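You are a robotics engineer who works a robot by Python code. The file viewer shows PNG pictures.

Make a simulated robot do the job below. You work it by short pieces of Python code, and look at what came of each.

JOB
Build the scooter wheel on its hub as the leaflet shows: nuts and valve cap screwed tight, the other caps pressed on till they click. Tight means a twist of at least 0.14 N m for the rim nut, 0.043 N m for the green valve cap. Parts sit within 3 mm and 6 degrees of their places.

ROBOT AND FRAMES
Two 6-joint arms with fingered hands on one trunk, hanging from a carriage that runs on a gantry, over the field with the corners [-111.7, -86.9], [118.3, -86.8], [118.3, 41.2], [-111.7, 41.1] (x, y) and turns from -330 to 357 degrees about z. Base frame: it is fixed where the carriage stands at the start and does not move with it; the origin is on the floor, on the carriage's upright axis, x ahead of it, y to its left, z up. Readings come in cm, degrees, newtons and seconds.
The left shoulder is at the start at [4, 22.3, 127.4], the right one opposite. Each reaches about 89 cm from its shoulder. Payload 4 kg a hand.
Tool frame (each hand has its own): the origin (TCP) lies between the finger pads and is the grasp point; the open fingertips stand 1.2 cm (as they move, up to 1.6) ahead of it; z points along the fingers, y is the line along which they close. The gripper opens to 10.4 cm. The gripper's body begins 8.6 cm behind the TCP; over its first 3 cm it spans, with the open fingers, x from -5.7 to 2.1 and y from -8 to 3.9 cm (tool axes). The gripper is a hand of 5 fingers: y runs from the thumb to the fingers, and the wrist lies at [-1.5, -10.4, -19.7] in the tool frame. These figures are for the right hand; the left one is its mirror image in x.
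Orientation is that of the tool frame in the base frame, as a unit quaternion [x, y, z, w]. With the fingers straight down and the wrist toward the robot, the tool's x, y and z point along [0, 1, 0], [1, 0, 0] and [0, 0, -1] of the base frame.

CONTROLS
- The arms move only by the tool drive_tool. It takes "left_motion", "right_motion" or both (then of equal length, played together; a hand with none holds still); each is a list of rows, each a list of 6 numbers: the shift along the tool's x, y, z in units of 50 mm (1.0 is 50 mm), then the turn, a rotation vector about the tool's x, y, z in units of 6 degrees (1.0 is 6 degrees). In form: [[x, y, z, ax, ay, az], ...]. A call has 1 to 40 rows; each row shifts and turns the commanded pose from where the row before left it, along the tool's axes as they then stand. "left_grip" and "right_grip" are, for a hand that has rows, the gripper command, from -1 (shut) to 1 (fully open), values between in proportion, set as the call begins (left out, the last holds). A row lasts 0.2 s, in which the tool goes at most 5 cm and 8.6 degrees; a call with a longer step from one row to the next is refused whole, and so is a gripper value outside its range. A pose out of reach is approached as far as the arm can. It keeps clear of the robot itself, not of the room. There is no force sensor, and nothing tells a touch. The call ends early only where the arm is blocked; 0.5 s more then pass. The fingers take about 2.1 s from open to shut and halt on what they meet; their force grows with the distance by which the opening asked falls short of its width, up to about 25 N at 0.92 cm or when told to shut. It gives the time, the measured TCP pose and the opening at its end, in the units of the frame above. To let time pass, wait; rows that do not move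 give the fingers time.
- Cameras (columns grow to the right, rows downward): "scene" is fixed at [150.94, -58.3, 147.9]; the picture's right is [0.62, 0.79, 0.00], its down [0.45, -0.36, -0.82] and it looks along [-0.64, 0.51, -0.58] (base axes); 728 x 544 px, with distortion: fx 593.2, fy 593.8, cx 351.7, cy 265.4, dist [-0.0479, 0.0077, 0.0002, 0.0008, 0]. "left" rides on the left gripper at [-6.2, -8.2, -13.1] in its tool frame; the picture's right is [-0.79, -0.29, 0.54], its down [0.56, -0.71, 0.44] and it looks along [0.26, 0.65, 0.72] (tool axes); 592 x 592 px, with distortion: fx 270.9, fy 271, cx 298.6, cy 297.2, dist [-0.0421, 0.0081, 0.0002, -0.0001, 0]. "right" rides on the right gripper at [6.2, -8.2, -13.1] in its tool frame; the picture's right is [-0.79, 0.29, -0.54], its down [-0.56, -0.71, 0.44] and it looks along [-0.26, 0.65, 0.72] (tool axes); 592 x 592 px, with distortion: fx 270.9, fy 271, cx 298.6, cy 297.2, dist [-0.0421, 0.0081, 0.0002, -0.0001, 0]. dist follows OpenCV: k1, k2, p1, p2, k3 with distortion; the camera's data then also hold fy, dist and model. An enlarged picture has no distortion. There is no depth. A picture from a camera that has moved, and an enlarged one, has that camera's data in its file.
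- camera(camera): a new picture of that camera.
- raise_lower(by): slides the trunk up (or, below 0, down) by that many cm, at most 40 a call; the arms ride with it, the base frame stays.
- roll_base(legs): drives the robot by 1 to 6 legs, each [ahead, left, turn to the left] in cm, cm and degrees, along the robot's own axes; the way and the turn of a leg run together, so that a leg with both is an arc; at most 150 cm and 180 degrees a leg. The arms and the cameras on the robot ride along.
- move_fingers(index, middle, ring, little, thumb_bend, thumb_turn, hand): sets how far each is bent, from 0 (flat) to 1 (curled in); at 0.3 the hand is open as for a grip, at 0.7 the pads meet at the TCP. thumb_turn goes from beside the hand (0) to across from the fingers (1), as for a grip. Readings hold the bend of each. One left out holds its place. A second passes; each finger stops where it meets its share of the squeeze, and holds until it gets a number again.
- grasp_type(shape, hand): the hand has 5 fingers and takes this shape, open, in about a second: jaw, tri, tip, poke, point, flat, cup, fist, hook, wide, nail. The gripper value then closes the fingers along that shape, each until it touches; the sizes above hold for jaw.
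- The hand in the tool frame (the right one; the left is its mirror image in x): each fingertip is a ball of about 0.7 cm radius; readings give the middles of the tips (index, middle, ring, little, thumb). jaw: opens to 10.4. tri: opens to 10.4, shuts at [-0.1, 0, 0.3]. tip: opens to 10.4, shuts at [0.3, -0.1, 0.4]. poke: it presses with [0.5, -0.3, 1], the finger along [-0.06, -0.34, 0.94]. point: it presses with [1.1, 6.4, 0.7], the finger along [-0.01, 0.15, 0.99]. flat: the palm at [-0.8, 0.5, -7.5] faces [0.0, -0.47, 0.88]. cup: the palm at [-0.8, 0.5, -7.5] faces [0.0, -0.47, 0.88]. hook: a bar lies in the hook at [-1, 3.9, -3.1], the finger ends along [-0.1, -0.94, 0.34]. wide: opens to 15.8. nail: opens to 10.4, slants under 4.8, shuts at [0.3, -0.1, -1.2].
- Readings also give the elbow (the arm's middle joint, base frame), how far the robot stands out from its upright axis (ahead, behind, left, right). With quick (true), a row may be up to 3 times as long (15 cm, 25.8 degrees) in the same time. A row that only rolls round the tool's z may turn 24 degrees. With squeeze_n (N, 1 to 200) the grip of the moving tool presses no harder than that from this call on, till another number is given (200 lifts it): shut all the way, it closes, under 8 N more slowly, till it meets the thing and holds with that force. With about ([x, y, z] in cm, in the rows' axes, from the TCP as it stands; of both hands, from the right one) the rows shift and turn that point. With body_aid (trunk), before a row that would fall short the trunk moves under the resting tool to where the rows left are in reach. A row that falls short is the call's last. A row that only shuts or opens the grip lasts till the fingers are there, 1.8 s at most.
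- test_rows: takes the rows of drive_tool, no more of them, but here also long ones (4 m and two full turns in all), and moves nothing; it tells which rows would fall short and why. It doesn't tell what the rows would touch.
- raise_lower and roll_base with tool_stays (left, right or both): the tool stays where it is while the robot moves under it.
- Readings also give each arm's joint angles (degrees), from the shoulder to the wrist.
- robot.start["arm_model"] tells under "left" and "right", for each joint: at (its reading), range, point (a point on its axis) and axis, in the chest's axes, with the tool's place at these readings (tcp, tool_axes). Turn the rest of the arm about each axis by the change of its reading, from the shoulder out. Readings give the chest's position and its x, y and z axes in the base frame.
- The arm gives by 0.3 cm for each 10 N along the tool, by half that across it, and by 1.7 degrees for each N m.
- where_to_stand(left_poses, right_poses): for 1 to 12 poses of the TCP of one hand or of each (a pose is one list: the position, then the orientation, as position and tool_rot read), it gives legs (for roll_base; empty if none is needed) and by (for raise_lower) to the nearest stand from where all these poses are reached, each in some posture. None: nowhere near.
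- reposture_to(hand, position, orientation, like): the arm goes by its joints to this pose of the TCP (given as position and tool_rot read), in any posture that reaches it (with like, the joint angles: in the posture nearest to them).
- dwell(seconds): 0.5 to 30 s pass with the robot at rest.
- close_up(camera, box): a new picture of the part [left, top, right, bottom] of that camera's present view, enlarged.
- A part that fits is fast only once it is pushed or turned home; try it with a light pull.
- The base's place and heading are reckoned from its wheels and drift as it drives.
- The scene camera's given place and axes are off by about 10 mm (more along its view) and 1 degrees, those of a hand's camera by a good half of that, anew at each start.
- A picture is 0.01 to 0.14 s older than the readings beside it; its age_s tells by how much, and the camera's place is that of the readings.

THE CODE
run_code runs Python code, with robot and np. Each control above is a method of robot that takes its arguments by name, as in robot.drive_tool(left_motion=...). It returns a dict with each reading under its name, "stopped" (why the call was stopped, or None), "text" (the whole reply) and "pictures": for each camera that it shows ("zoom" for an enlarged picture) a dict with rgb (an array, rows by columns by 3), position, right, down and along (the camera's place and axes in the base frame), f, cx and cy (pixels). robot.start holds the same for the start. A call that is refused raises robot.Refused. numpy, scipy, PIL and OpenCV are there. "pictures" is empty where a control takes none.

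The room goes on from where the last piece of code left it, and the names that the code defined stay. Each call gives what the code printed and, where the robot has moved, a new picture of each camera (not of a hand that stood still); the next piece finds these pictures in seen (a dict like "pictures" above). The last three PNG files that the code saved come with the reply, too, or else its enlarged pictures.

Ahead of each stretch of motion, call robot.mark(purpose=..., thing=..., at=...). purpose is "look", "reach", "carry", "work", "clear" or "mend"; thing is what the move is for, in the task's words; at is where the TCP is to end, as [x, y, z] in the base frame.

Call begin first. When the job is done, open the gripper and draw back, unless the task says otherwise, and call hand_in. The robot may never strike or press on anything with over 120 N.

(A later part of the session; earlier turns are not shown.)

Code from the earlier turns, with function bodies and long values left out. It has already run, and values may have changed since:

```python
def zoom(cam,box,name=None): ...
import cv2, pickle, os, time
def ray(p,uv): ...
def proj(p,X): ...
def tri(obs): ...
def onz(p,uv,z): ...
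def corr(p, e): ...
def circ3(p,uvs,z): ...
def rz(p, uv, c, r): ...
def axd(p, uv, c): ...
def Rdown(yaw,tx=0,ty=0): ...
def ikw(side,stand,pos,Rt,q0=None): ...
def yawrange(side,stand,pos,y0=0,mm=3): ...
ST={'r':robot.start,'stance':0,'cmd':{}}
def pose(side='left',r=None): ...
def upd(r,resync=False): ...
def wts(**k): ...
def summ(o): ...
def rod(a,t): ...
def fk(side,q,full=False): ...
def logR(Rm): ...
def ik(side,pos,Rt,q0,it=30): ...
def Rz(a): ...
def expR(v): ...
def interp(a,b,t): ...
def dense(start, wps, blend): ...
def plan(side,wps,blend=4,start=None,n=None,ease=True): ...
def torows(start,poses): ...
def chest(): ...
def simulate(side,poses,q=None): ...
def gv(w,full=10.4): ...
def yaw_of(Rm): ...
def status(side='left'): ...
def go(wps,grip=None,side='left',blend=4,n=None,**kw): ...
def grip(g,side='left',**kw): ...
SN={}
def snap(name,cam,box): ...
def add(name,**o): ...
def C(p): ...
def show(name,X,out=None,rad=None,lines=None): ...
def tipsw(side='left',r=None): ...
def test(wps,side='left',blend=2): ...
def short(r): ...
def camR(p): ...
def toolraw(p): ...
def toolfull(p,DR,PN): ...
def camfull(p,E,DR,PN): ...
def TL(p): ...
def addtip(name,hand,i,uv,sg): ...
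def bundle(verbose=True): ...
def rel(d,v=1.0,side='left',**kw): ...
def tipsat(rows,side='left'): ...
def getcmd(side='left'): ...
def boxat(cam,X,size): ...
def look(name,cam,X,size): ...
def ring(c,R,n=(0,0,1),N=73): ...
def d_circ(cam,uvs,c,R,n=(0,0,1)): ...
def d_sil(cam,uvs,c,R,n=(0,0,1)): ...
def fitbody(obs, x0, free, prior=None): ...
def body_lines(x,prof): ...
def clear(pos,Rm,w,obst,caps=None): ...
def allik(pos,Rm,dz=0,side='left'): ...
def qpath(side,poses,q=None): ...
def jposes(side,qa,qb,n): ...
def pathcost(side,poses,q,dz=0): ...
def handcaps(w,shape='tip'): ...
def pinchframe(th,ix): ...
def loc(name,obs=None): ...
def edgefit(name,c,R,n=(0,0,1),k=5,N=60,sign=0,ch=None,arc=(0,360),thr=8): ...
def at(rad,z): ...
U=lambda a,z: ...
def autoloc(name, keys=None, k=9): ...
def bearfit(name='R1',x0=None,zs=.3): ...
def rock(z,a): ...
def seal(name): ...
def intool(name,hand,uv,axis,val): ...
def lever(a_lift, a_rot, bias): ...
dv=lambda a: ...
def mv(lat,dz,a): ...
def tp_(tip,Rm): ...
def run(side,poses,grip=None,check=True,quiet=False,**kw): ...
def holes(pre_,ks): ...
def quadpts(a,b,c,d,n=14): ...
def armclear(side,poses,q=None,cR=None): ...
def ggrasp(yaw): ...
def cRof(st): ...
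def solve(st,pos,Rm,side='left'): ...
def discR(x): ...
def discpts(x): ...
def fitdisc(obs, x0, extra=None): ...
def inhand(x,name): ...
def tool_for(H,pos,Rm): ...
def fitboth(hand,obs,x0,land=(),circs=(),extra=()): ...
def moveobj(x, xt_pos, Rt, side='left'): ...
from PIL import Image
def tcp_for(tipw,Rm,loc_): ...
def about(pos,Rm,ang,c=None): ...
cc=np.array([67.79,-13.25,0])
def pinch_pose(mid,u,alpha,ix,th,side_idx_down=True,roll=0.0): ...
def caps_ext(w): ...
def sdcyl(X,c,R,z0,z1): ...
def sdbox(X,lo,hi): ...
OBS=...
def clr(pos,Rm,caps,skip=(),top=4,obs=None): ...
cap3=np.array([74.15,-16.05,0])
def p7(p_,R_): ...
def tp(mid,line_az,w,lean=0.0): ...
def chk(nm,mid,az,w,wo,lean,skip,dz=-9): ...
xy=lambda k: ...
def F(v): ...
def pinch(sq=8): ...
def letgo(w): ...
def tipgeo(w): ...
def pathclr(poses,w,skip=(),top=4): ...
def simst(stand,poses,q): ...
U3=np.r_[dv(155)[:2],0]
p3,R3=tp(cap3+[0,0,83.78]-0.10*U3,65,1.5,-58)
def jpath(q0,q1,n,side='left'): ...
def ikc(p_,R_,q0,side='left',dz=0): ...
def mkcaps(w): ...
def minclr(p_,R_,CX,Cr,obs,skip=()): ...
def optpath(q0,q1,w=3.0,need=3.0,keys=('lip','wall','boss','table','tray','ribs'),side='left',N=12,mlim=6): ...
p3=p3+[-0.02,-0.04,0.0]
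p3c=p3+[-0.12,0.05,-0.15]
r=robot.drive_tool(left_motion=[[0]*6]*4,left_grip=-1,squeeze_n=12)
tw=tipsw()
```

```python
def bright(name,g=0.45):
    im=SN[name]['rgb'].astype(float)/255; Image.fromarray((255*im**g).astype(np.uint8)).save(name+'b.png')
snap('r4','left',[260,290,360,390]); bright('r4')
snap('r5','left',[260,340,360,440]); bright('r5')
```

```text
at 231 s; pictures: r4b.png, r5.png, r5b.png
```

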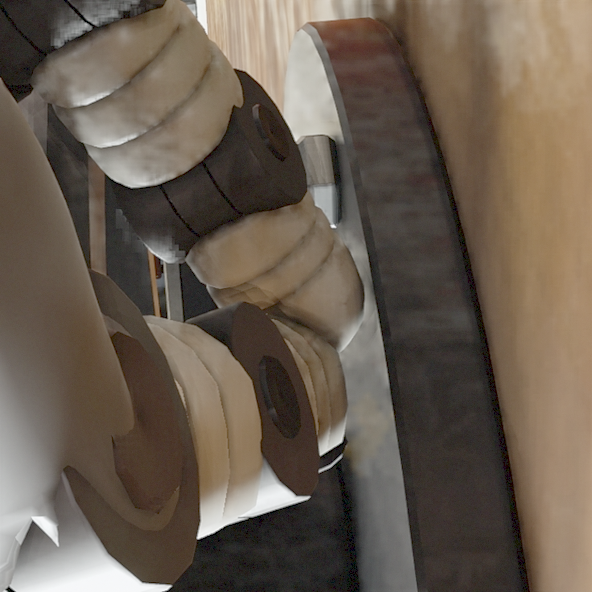

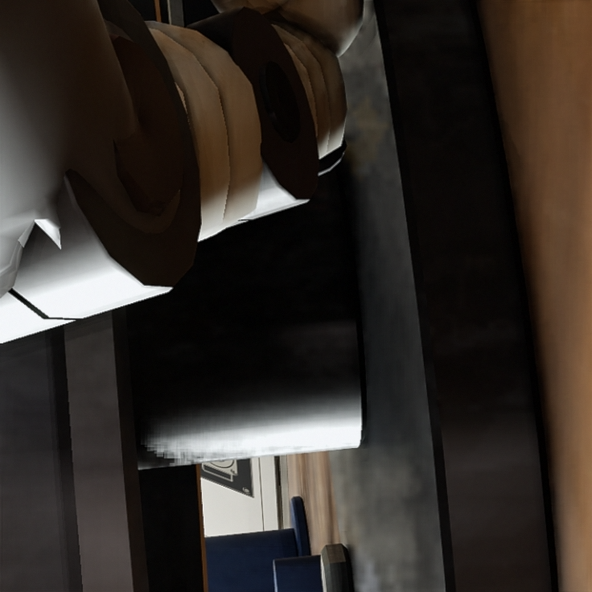

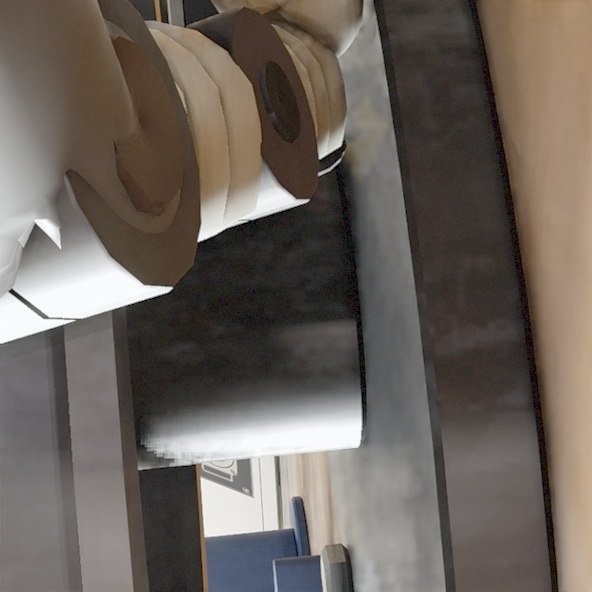

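```python
robot.mark(purpose='mend',thing='black nut cap that slipped from the pinch under the rim',at=F(p3))
letgo(3.4)
status()
snap('r6','left',[250,270,410,430]); bright('r6')
```

```text
left t 232.0 pos [ 74.3  -16.03  84.29] yaw 69.7 dev [ 0.06 -0.05  0.22] rot dev [-0.25  0.31  0.04] w 3.76 q [-50.  43.   0.  62.  85. -98. 121.] chest z 140.35
at 232 s; pictures: scene, left, r6.png, r6b.png
```

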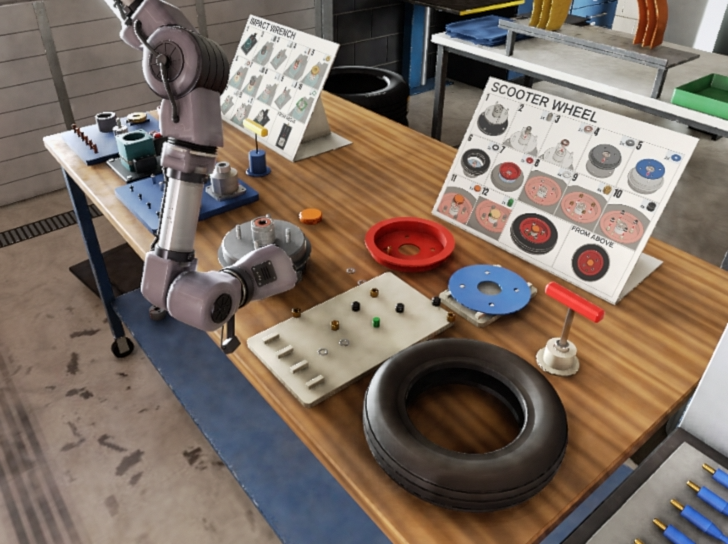

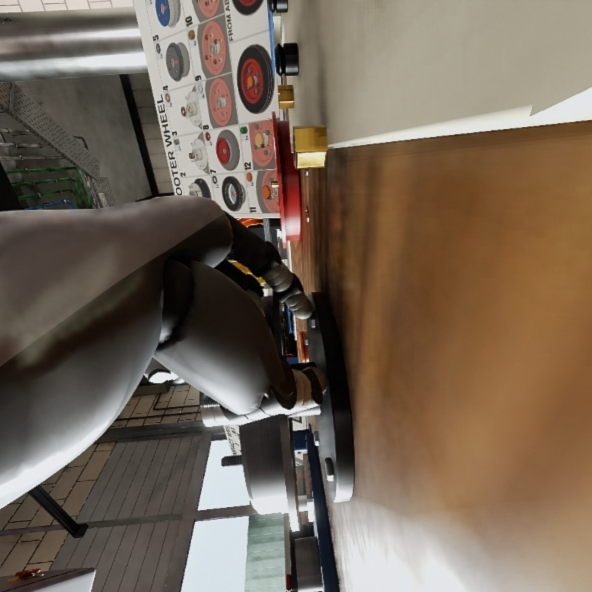

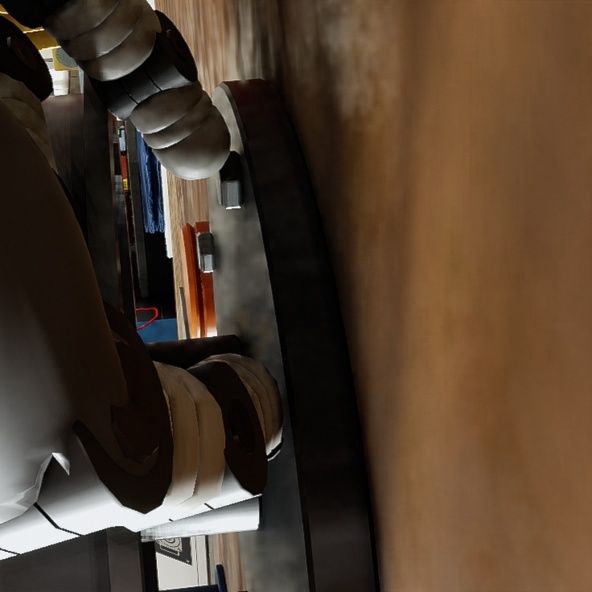

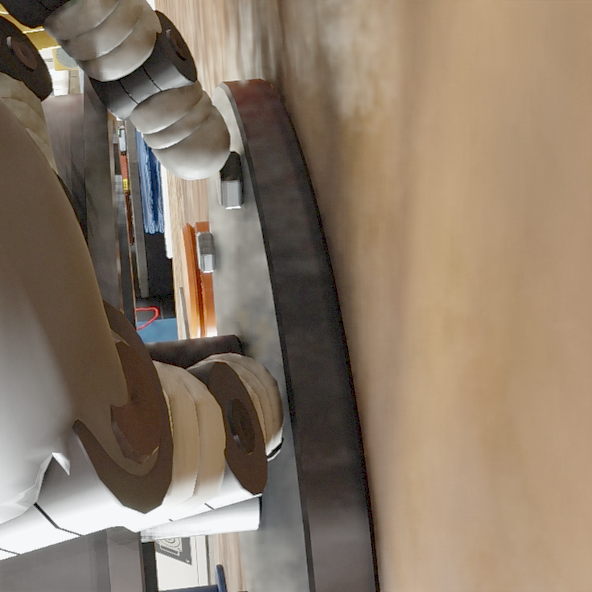

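```python
snap('r7','scene',[0,0,728,544])
a=cv2.GaussianBlur(SN['m3s']['rgb'].astype(float),(0,0),1);b=cv2.GaussianBlur(SN['r7']['rgb'].astype(float),(0,0),1)
d=np.abs(a-b).max(2); Image.fromarray(np.clip(d*5,0,255).astype(np.uint8)).resize((1092,816)).save('diff.png')
snap('r8','left',[280,380,400,500]); bright('r8')
```

```text
at 232 s; pictures: diff.png, r8.png, r8b.png
```

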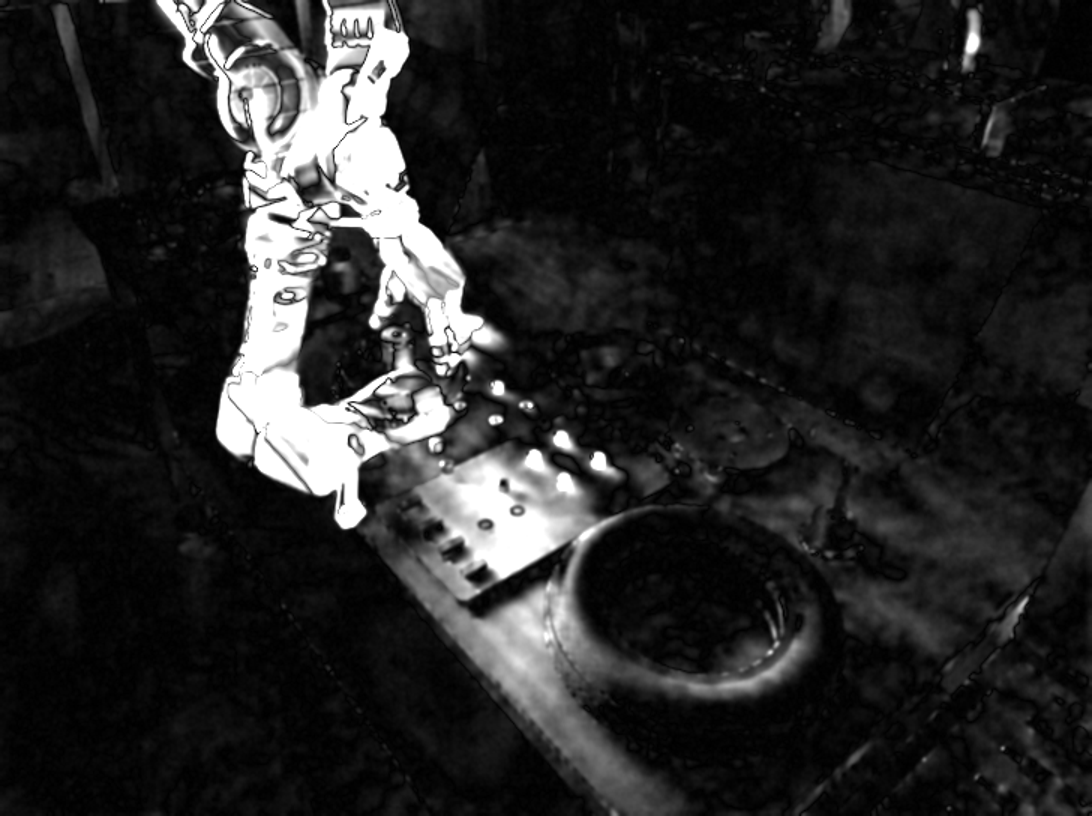

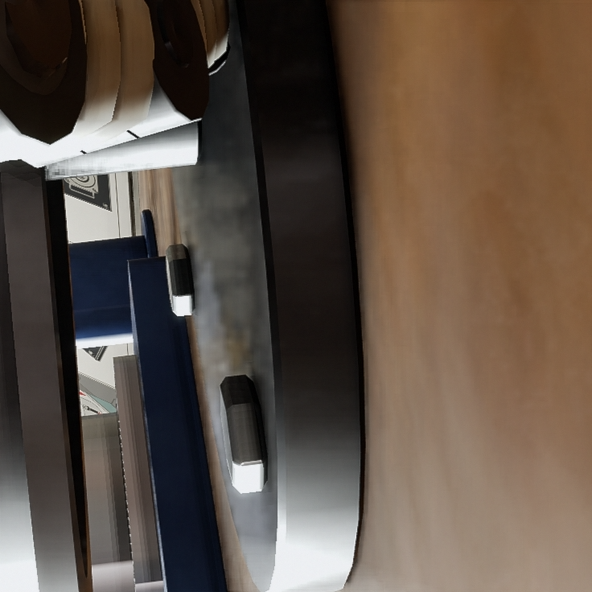

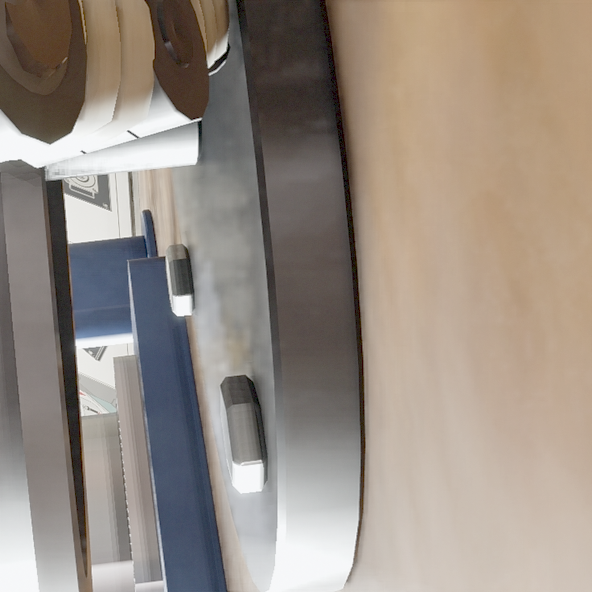

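```python
robot.mark(purpose='mend',thing='black nut cap that slipped from the pinch under the rim',at=F(p3-3.2*U3+[0,0,1.9]))
go([(p3-0.8*U3+[0,0,0.15],R3,0.6),(p3-2.0*U3+[0,0,0.9],R3,0.9),(p3-3.4*U3+[0,0,2.1],R3,1.0)],blend=1)
snap('r9','left',[260,300,460,500]); bright('r9')
look('r10','scene',np.array([66,-12,84]),200)
```

```text
left t 233.6 pos [ 77.56 -17.51  86.31] yaw 69.7 dev [ 0.12 -0.04 -0.01] rot dev [-0.05  0.02  0.01] w 3.16 q [ -50.   47.    0.   58.   87. -100.  117.] chest z 140.35
at 234 s; pictures: scene, left, r9.png, r9b.png, r10.png
```

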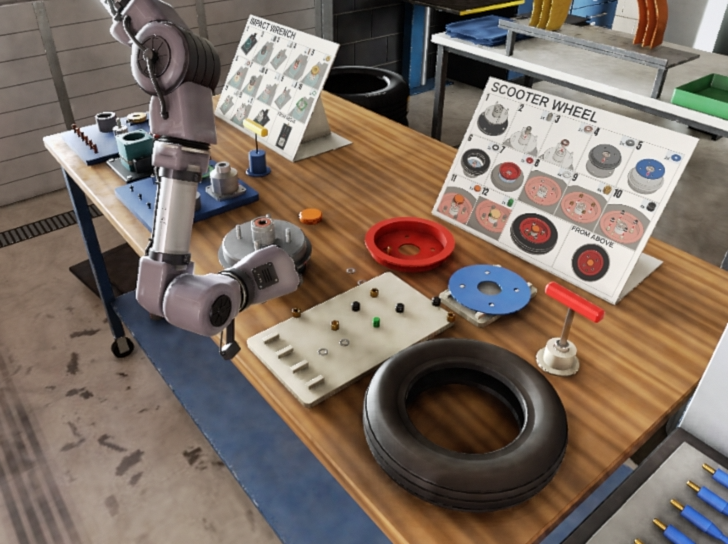

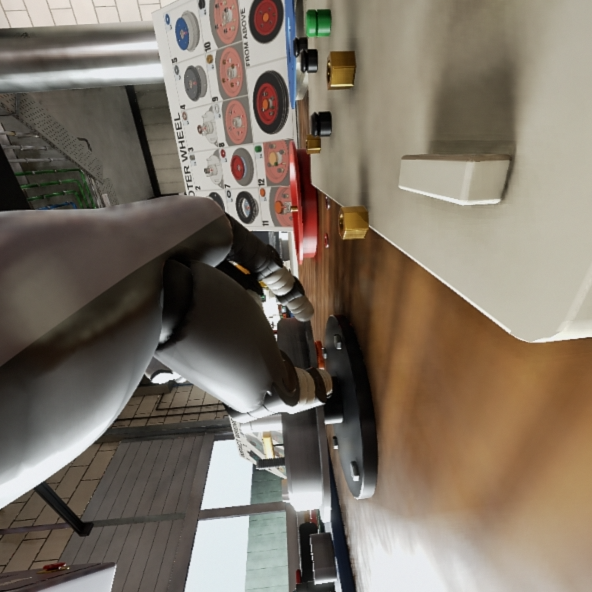

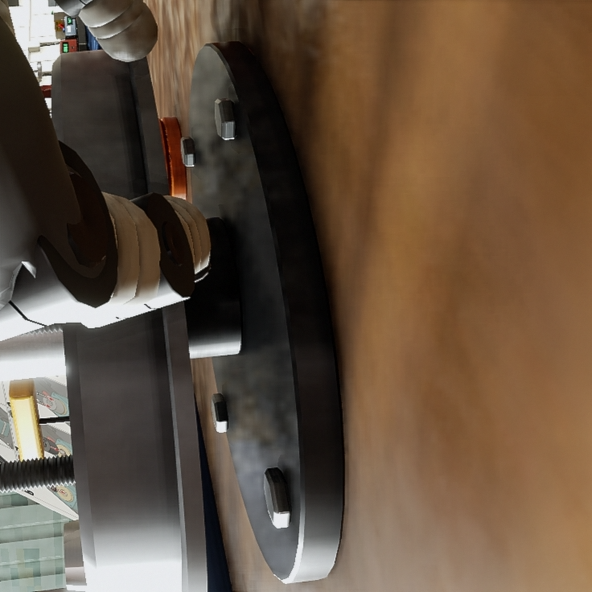

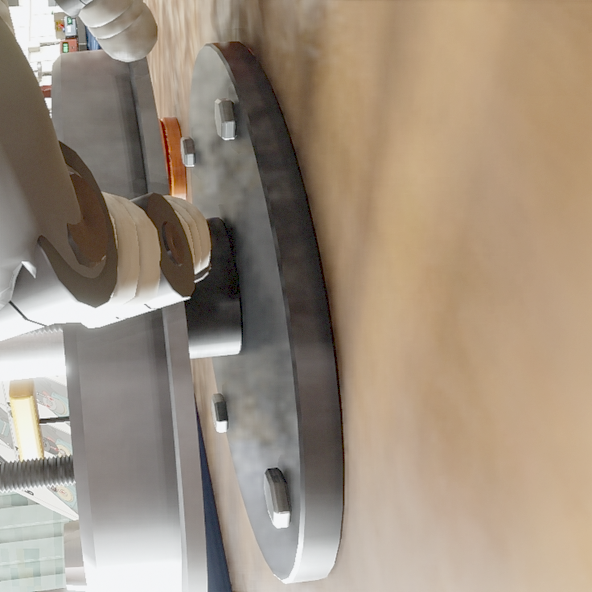

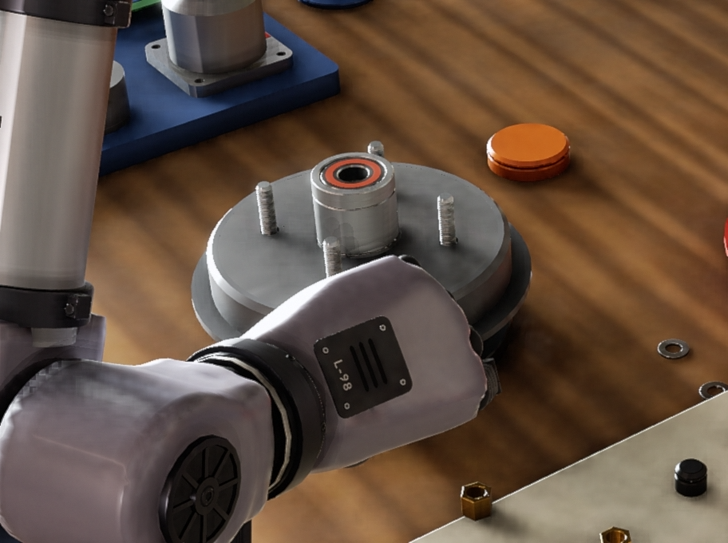

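```python
def campose(p_,R_): return p_+R_@np.array([-6.2,-8.2,-13.1]),R_@np.array([0.26,0.65,0.72])
q_now=np.array(ST['r']['left_joint angles'])
for X in [(72,-25,85.6),(68,-27,85.6),(64,-28,85.6),(70,-29,85.6)]:
  for az,ln in [(65,-58),(45,-58),(30,-58),(30,-50),(15,-55)]:
    p_,R_=tp(np.array(X,float),az,1.5,ln)
    q,ok,m=ikc(p_,R_,q_now); cpos,cd=campose(p_,R_); v=cc+[0,0,83.5]-cpos; v/=np.linalg.norm(v)
    print(X,az,ln,ok,round(m),q.round(),cpos.round(1),'hub dir az',round(np.degrees(np.arctan2(v[1],v[0]))),'in tool',(R_.T@v).round(2),clr(p_,R_,caps_ext(3),skip=('cap3',),top=1))
```

```text
(72, -25, 85.6) 65 -58 True 12 [ -47.   50.    0.   70.   93. -103.  131.] [ 82.7 -37.8  86.3] hub dir az 121 in tool [0.24 0.59 0.77] [(1.54, 'lip', 'idx')]
(72, -25, 85.6) 45 -58 True 7 [ -47.   48.    0.   82.   74. -108.  132.] [ 77.7 -40.7  86.3] hub dir az 110 in tool [0.31 0.47 0.83] [(2.32, 'lip', 'idx')]
(72, -25, 85.6) 30 -58 True 1 [ -47.   43.    0.   90.   57. -114.  130.] [ 73.4 -41.6  86.3] hub dir az 101 in tool [0.35 0.37 0.86] [(2.61, 'table', 'th')]
(72, -25, 85.6) 30 -50 True 9 [ -54.   46.    0.   97.   59. -106.  139.] [ 73.3 -41.4  88.4] hub dir az 101 in tool [0.4  0.38 0.83] [(2.61, 'table', 'th')]
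(72, -25, 85.6) 15 -55 False 0 [ -49.   36.    0.   97.   36. -115.  125.] [ 69.1 -41.4  87.1] hub dir az 93 in tool [0.41 0.27 0.87] [(2.61, 'table', 'th')]
(68, -27, 85.6) 65 -58 True 12 [ -47.   51.    0.   78.   95. -103.  139.] [ 78.7 -39.8  86.3] hub dir az 112 in tool [0.17 0.7  0.7 ] [(2.25, 'lip', 'idx')]
(68, -27, 85.6) 45 -58 True 4 [ -45.   46.    0.   88.   75. -111.  139.] [ 73.7 -42.7  86.3] hub dir az 101 in tool [0.24 0.59 0.77] [(2.61, 'table', 'th')]
(68, -27, 85.6) 30 -58 False 0 [ -43.   40.    0.   94.   56. -115.  134.] [ 69.4 -43.6  86.3] hub dir az 93 in tool [0.3  0.49 0.82] [(2.61, 'table', 'th')]
(68, -27, 85.6) 30 -50 True 2 [ -49.   43.    0.  101.   57. -113.  143.] [ 69.3 -43.4  88.4] hub dir az 93 in tool [0.35 0.5  0.79] [(2.61, 'table', 'th')]
(68, -27, 85.6) 15 -55 False 0 [ -43.   32.    0.  100.   33. -115.  126.] [ 65.1 -43.4  87.1] hub dir az 85 in tool [0.36 0.4  0.84] [(2.61, 'table', 'th')]
(64, -28, 85.6) 65 -58 True 13 [ -47.   50.    0.   85.   96. -102.  146.] [ 74.7 -40.8  86.3] hub dir az 104 in tool [0.09 0.79 0.61] [(2.61, 'table', 'th')]
(64, -28, 85.6) 45 -58 True 0 [ -43.   44.    0.   93.   75. -115.  146.] [ 69.7 -43.7  86.3] hub dir az 94 in tool [0.18 0.69 0.7 ] [(2.61, 'table', 'th')]
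(64, -28, 85.6) 30 -58 False 0 [ -40.   36.    0.   98.   55. -115.  139.] [ 65.4 -44.6  86.3] hub dir az 86 in tool [0.24 0.6  0.76] [(2.61, 'table', 'th')]
(64, -28, 85.6) 30 -50 False 0 [ -45.   38.    0.  104.   55. -115.  147.] [ 65.3 -44.4  88.4] hub dir az 85 in tool [0.29 0.61 0.74] [(2.61, 'table', 'th')]
(64, -28, 85.6) 15 -55 False 0 [ -39.   27.    0.  102.   28. -115.  127.] [ 61.1 -44.4  87.1] hub dir az 78 in tool [0.32 0.5  0.8 ] [(2.61, 'table', 'th')]
(70, -29, 85.6) 65 -58 True 8 [ -43.   51.    0.   72.   93. -107.  136.] [ 80.7 -41.8  86.3] hub dir az 114 in tool [0.19 0.68 0.71] [(2.61, 'table', 'th')]
(70, -29, 85.6) 45 -58 True 2 [ -42.   47.    0.   83.   74. -113.  135.] [ 75.7 -44.7  86.3] hub dir az 104 in tool [0.27 0.55 0.79] [(2.61, 'table', 'th')]
(70, -29, 85.6) 30 -58 False 0 [ -40.   42.    0.   89.   56. -115.  131.] [ 71.4 -45.6  86.3] hub dir az 96 in tool [0.33 0.45 0.83] [(2.61, 'table', 'th')]
(70, -29, 85.6) 30 -50 True 3 [ -47.   46.    0.   97.   59. -112.  140.] [ 71.3 -45.4  88.4] hub dir az 96 in tool [0.38 0.46 0.8 ] [(2.61, 'table', 'th')]
(70, -29, 85.6) 15 -55 False 0 [ -42.   35.    0.   96.   35. -115.  124.] [ 67.1 -45.4  87.1] hub dir az 89 in tool [0.4  0.34 0.85] [(2.61, 'table', 'th')]
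at 234 s; pictures: none, as the robot has not moved
```

```python
pl,Rl=tp(np.array([67.,-28,85.8]),55,1.5,-57)
cp,cR=ST['cmd']['left']
wps=[(cp+[-1.2,-5,0.3],cR,2.5,6),(pl,Rl,2.5,6)]
ps=plan('left',wps,3); print(pathclr(ps,3.2,('cap3',)),simulate('left',ps))
robot.mark(purpose='mend',thing='black nut cap that slipped from the pinch under the rim',at=F(pl))
run('left',ps)
look('r11','left',cc+[0,0,84],200); bright('r11',0.6)
```

```text
[(1.5, 'lip', 'idx'), (2.53, 'wall', 'idx'), (2.79, 'table', 'th'), (3.39, 'nut2', 'idx')] {'ok': True, 'margin': np.float64(8.8), 'jump': np.float64(6.0), 'elbow_z': 123, 'q': array([ -46.,   50.,    0.,   86.,   87., -106.,  143.])}
left t 235.6 pos [ 67.17 -27.9   86.21] yaw 60.0 dev [ 0.02  0.02 -0.03] rot dev [ 0.2  -0.24  0.08] w 3.16 q [ -46.   50.    0.   86.   86. -106.  143.] chest z 140.35
at 236 s; pictures: scene, left, r11.png, r11b.png
```

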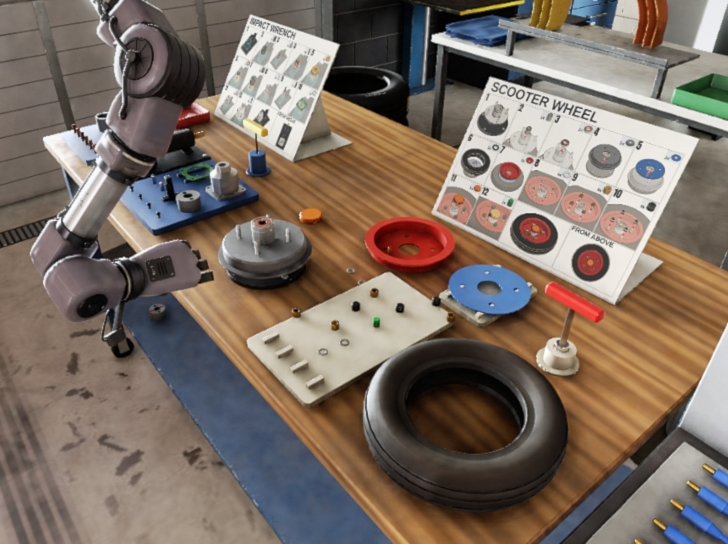

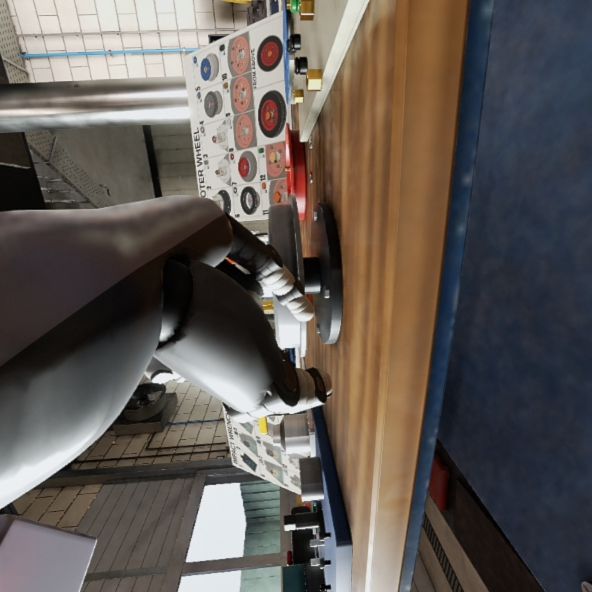

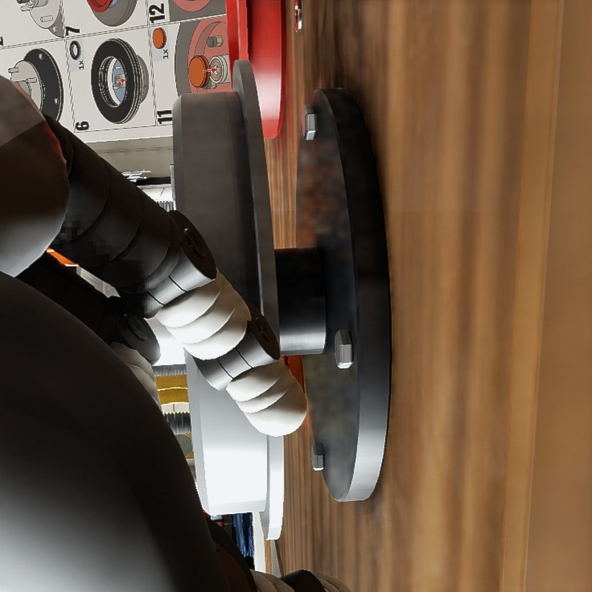

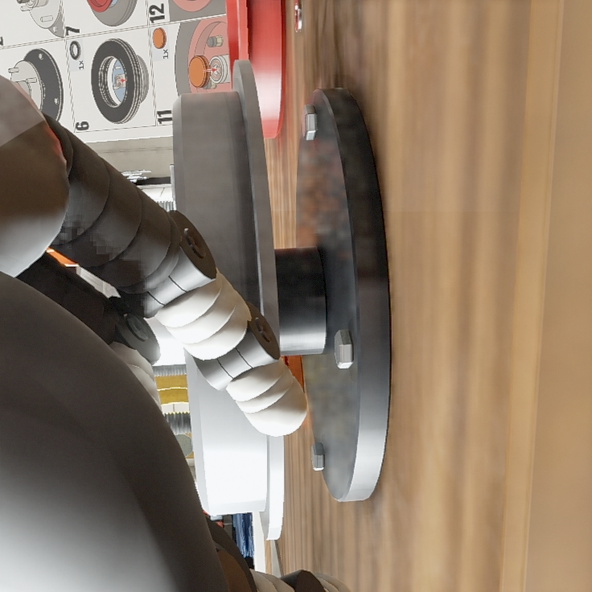

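```python
snap('r12','scene',[0,0,728,544])
def blob(im):
    g=im.astype(float).mean(2); return cv2.GaussianBlur(g,(0,0),1.2)-cv2.GaussianBlur(g,(0,0),5)
d=blob(SN['r12']['rgb'])-blob(SN['m3s']['rgb'])
Image.fromarray(np.clip(128+d*6,0,255).astype(np.uint8)).resize((1456,1088)).save('diff.png')
look('r13','scene',np.array([70,-12,83]),220)
snap('r14','scene',[100,60,400,284])
```

```text
at 236 s; pictures: diff.png, r13.png, r14.png
```

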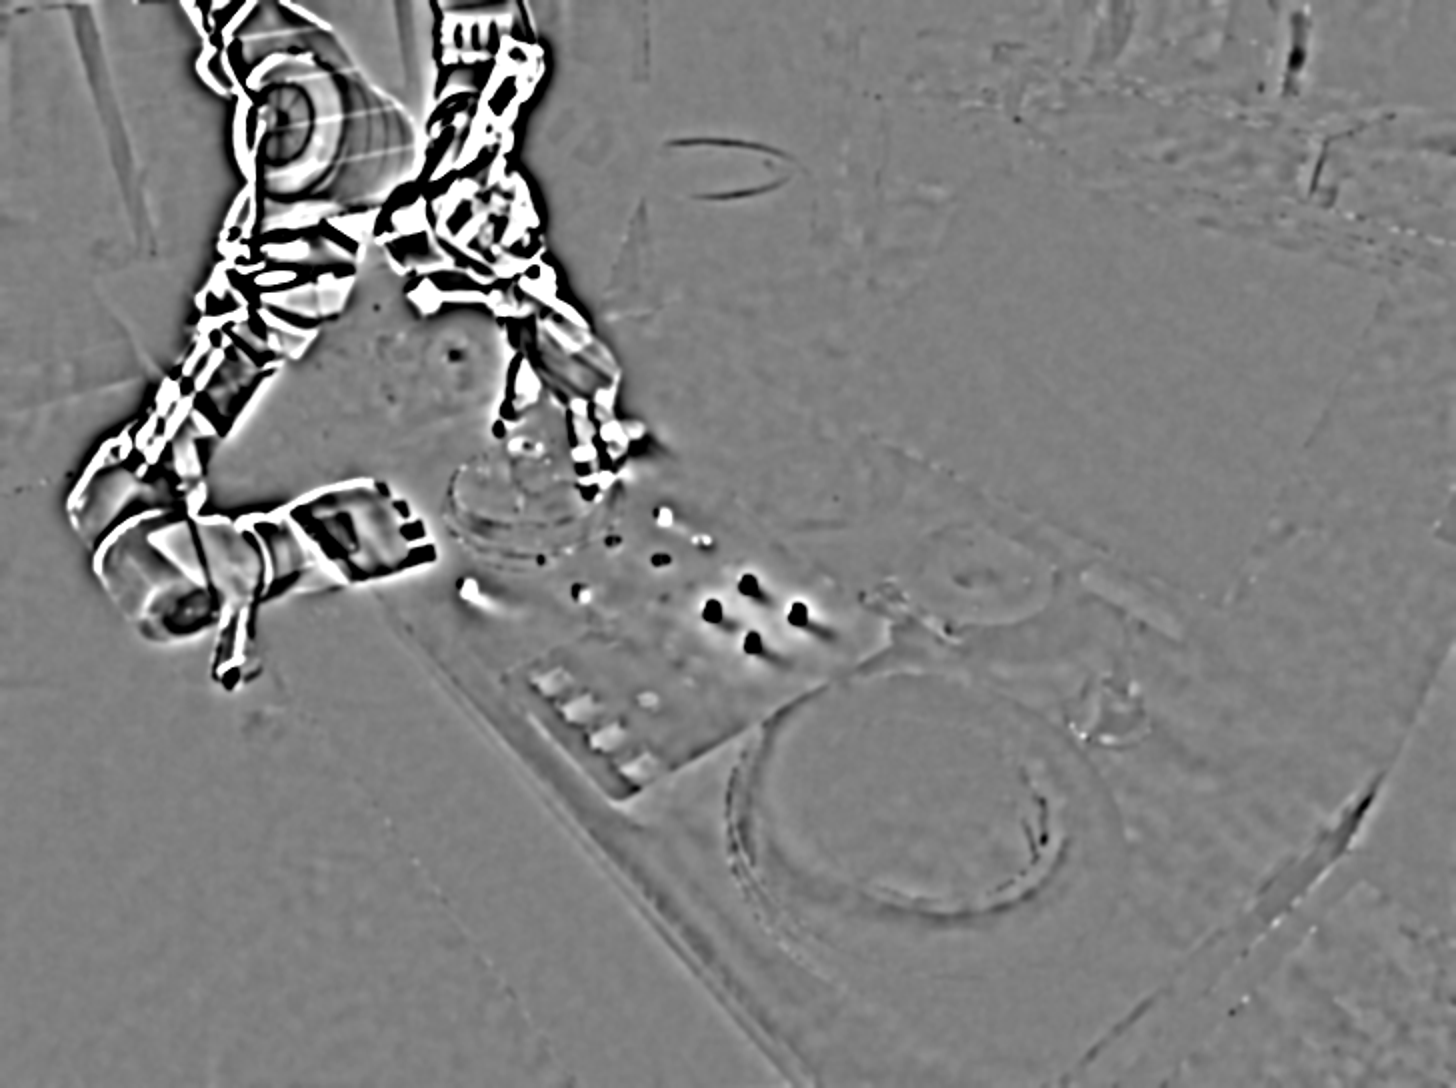

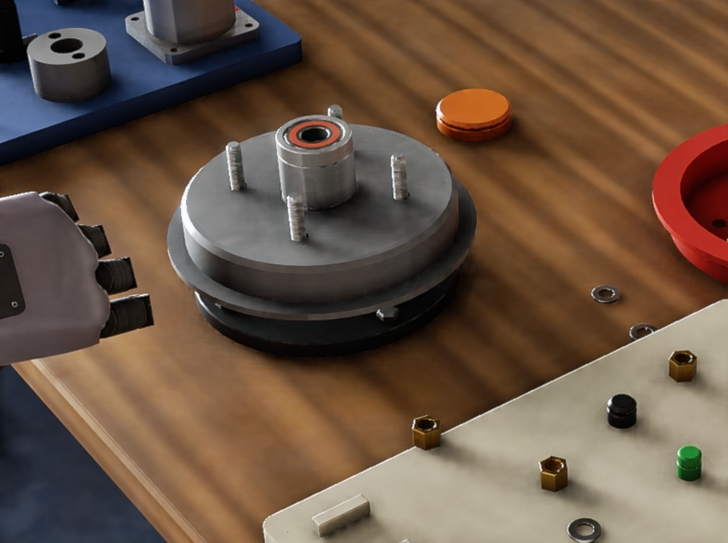

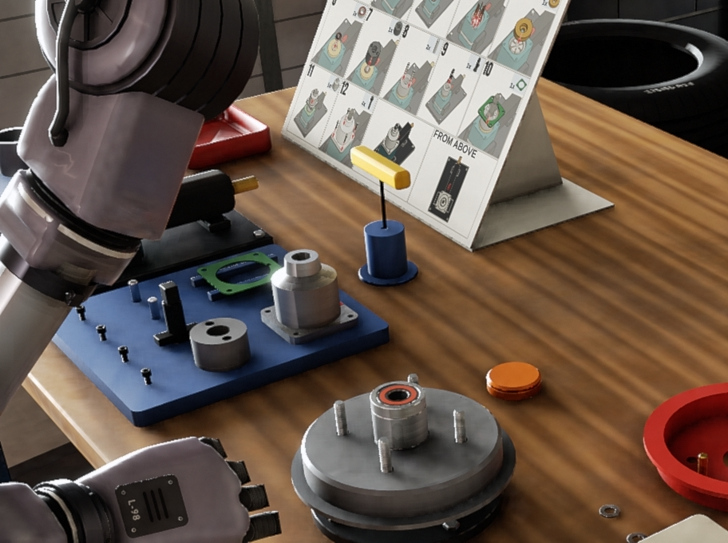

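```python
pl,Rl=tp(np.array([55.,-28.5,86.0]),68,1.5,-57)
OBS['kit']=('b',(10,-27,82),(44.5,2,92))
ps=plan('left',[(pl,Rl,3,6)],3); print(pathclr(ps,3.2,('cap3',)),simulate('left',ps),armclear('left',ps))
robot.mark(purpose='mend',thing='black nut cap that slipped from the pinch under the rim',at=F(pl))
run('left',ps)
look('r15','left',cc+[0,0,84],200); bright('r15',0.6)
```

```text
[(2.81, 'table', 'th'), (3.36, 'lip', 'idx'), (4.39, 'wall', 'idx'), (5.22, 'base', 'idx')] {'ok': True, 'margin': np.float64(9.5), 'jump': np.float64(4.1), 'elbow_z': 122, 'q': array([-48.,  47.,   0., 100.,  97., -98., 162.])} {'leaf1': 56.0, 'leaf2': 53.8, 'yellow': 41.5, 'silver': 31.3, 'T': 51.5, 'low': 83.8}
left t 237.2 pos [ 55.16 -28.26  86.43] yaw 73.1 dev [ 0.03  0.13 -0.01] rot dev [ 0.   -0.27  0.13] w 3.16 q [-48.  47.   0. 100.  97. -98. 162.] chest z 140.35
at 237 s; pictures: scene, left, r15.png, r15b.png
```

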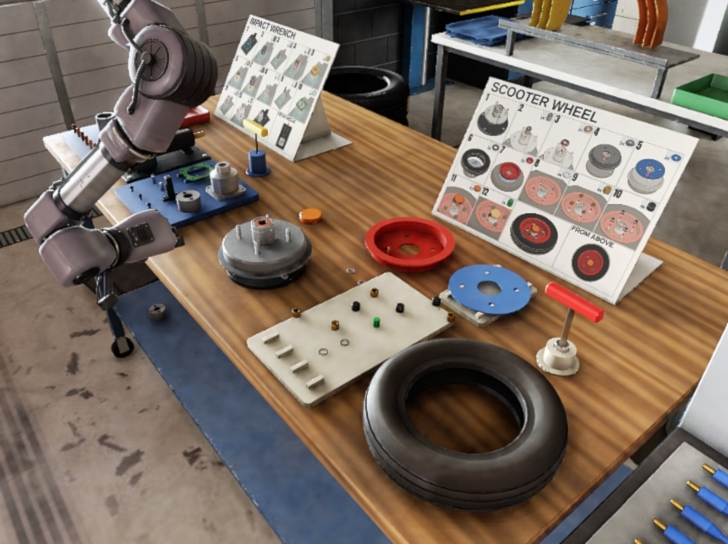

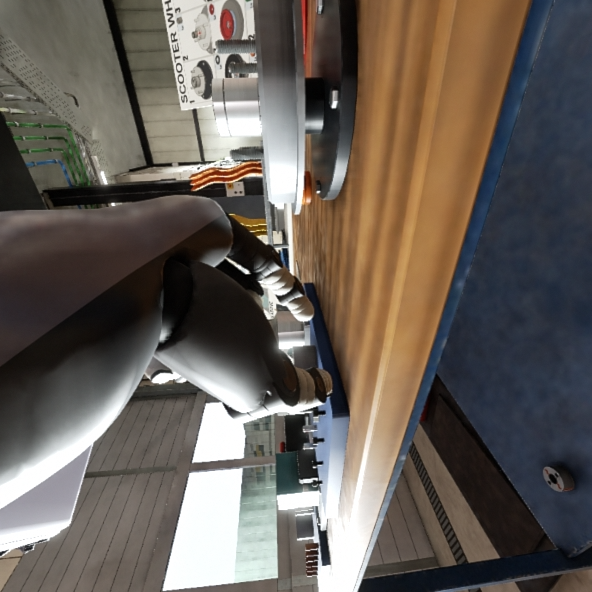

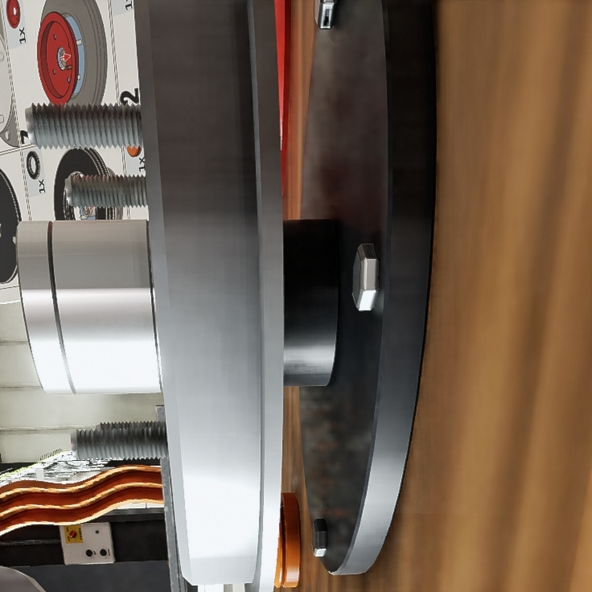

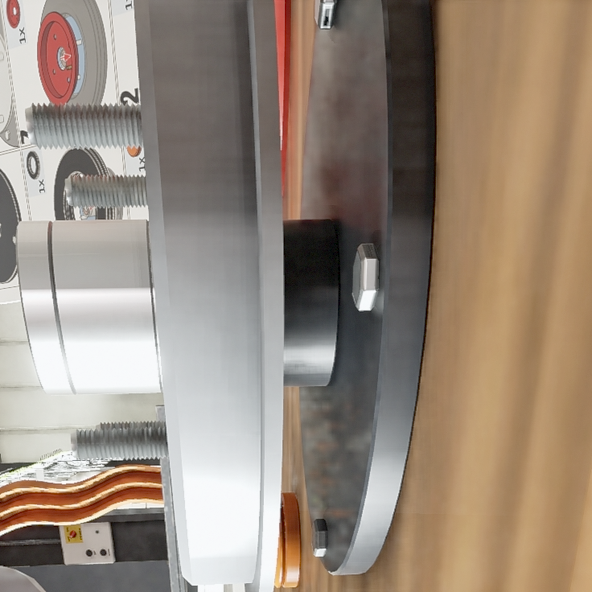

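```python
cur=robot.camera(camera='scene')['pictures']['scene']['rgb']; st0=robot.start['pictures']['scene']['rgb']
def crop(im,b,s=4): return np.array(Image.fromarray(im).crop(b).resize(((b[2]-b[0])*s,(b[3]-b[1])*s),Image.BICUBIC))
b=(100,90,340,250)
Image.fromarray(np.vstack([crop(st0,b),crop(cur,b)])).save('cmp.png')
snap('r16','left',[130,200,350,420]); bright('r16',0.55)
snap('r17','left',[230,180,400,350])
```

```text
at 237 s; pictures: r16.png, r16b.png, r17.png
```

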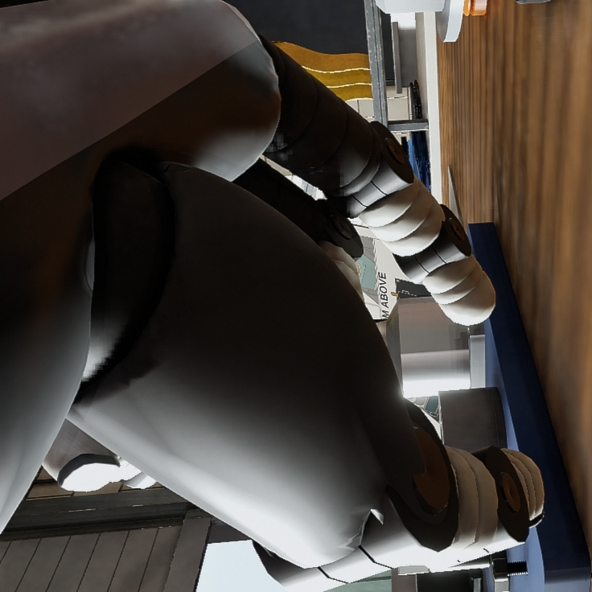

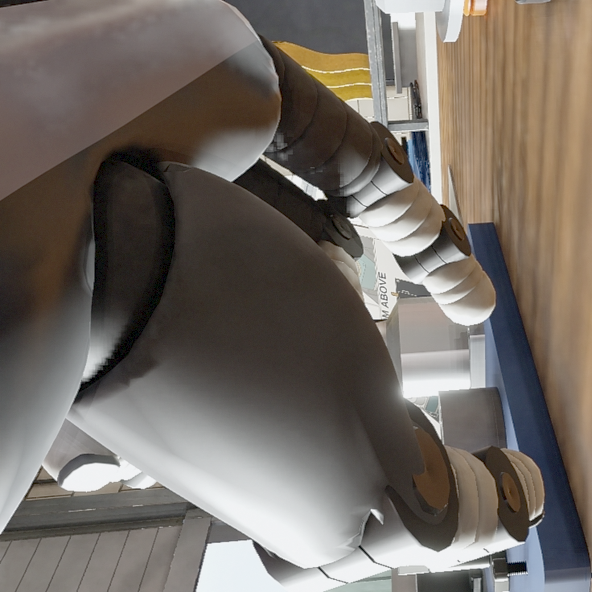

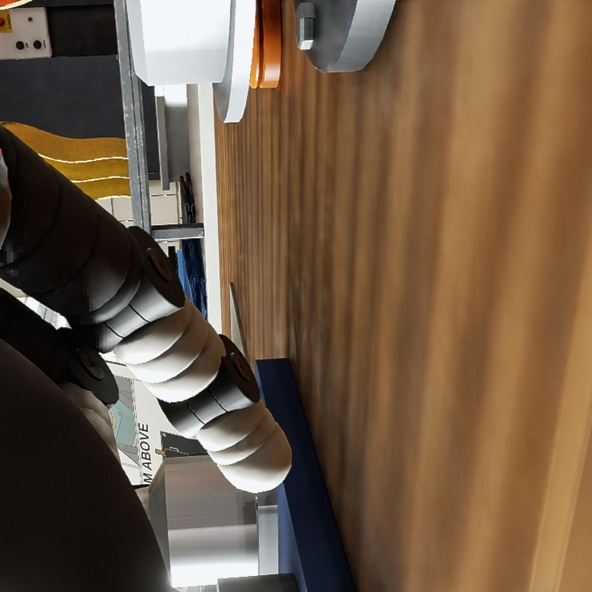

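```python
snap('r18','scene',[340,190,660,430]); snap('r19','scene',[340,320,640,544]); bright('r19',0.55)
import os
snap('r20','scene',[0,260,380,544]); 
```

```text
at 237 s; pictures: r19.png, r19b.png, r20.png
```

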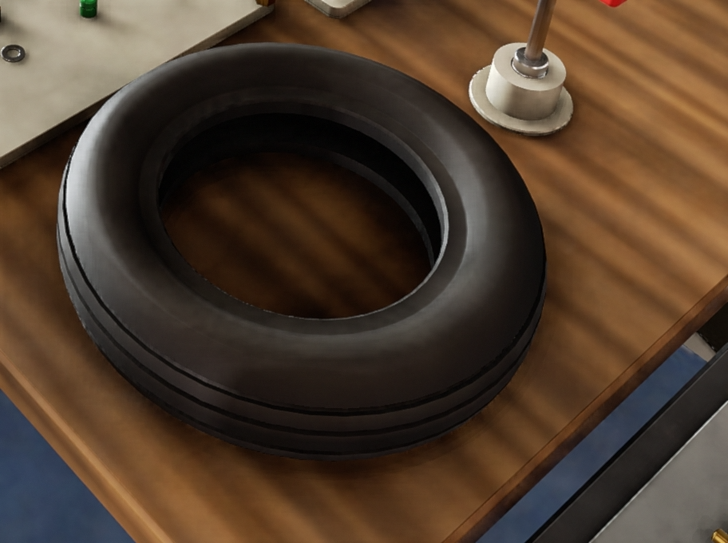

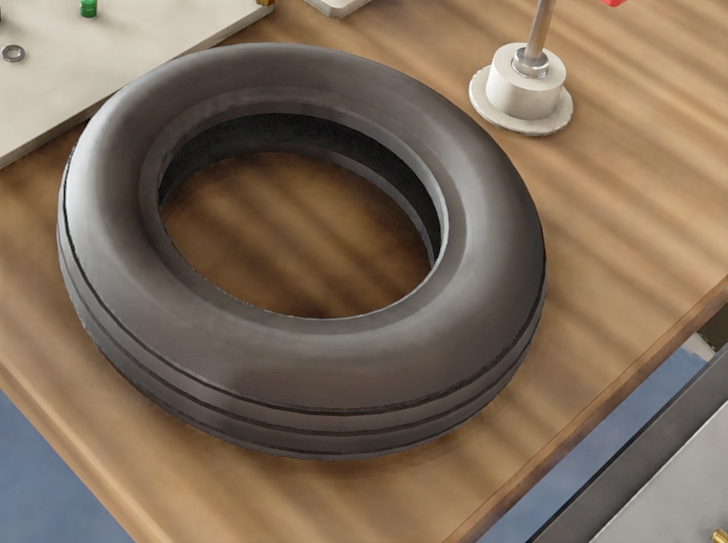

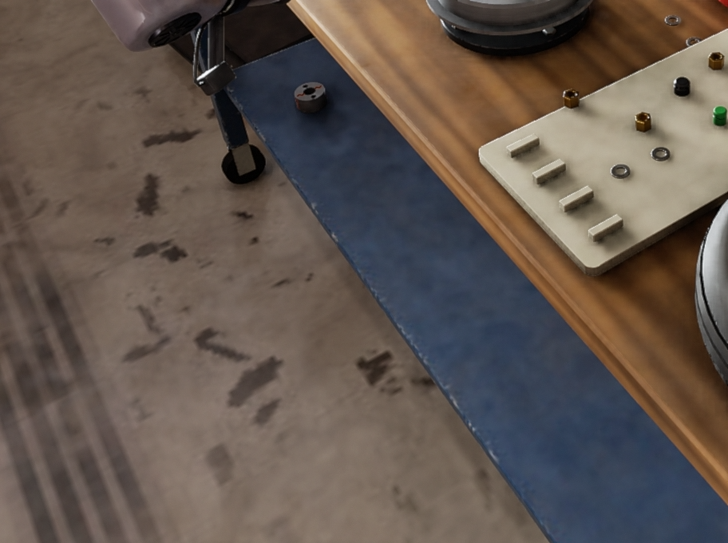

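View cmp.png

```text
The path cmp.png is not an absolute path, it should start with `/`. Maybe you meant /cmp.png?
```

```python
print(os.getcwd())
Image.fromarray(np.vstack([crop(st0,b),crop(cur,b)])).save('cmp.png')
snap('r18','scene',[340,190,660,430])
```

```text
/workdir/runs/start0
at 237 s; pictures: cmp.png, r18.png
```

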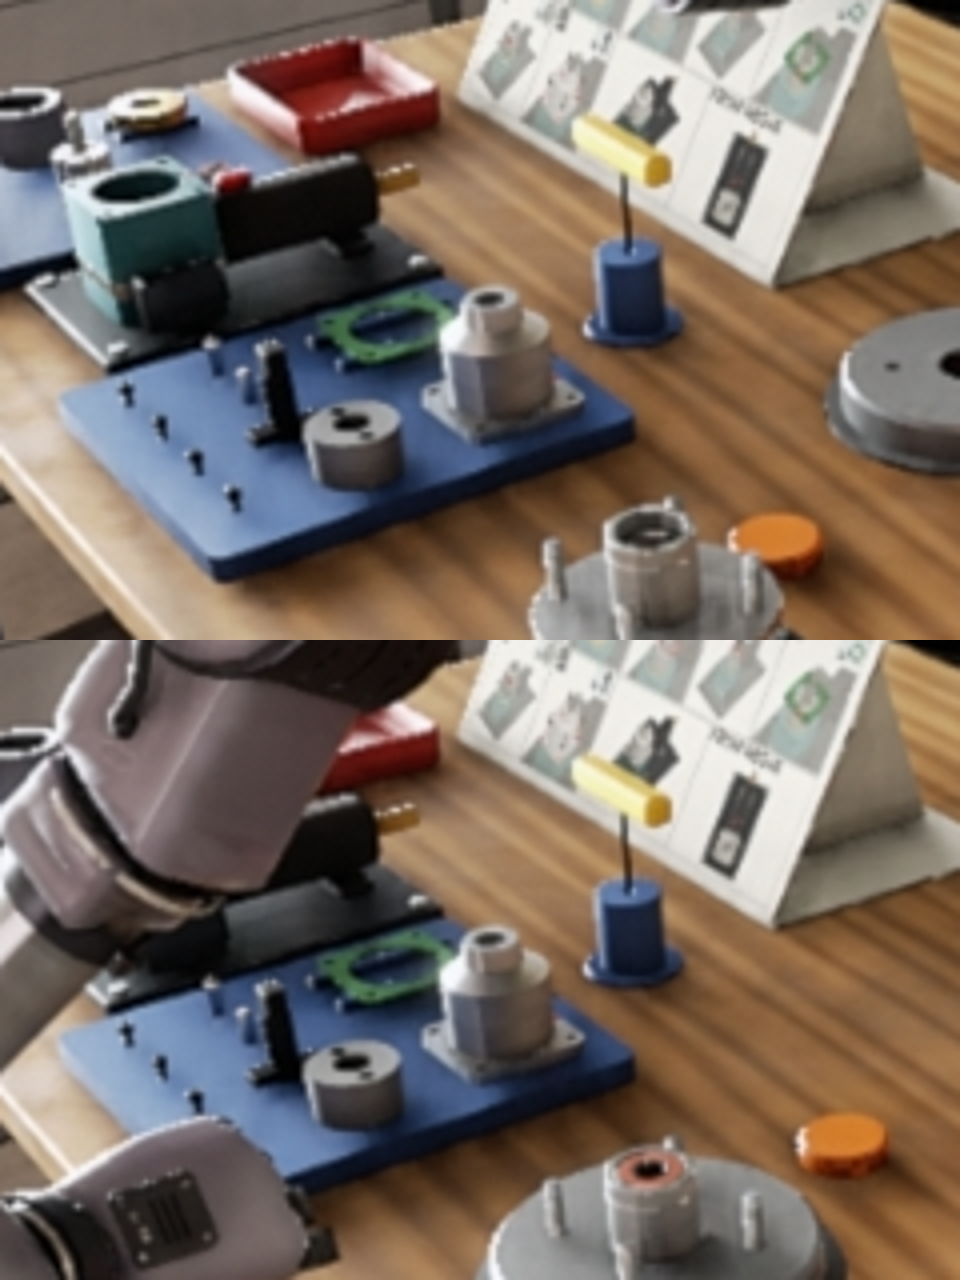

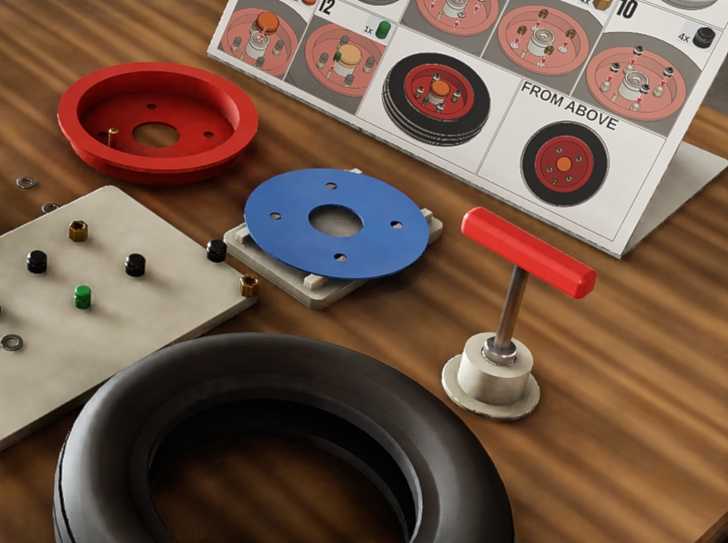

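```python
pos,Rm=pose()
look('r21','scene',pos+Rm@np.array([1,0,-6]),110)
snap('r22','left',[340,0,592,300]); 
snap('r23','left',[340,292,592,592]); 
```

```text
at 237 s; pictures: r21.png, r22.png, r23.png
```

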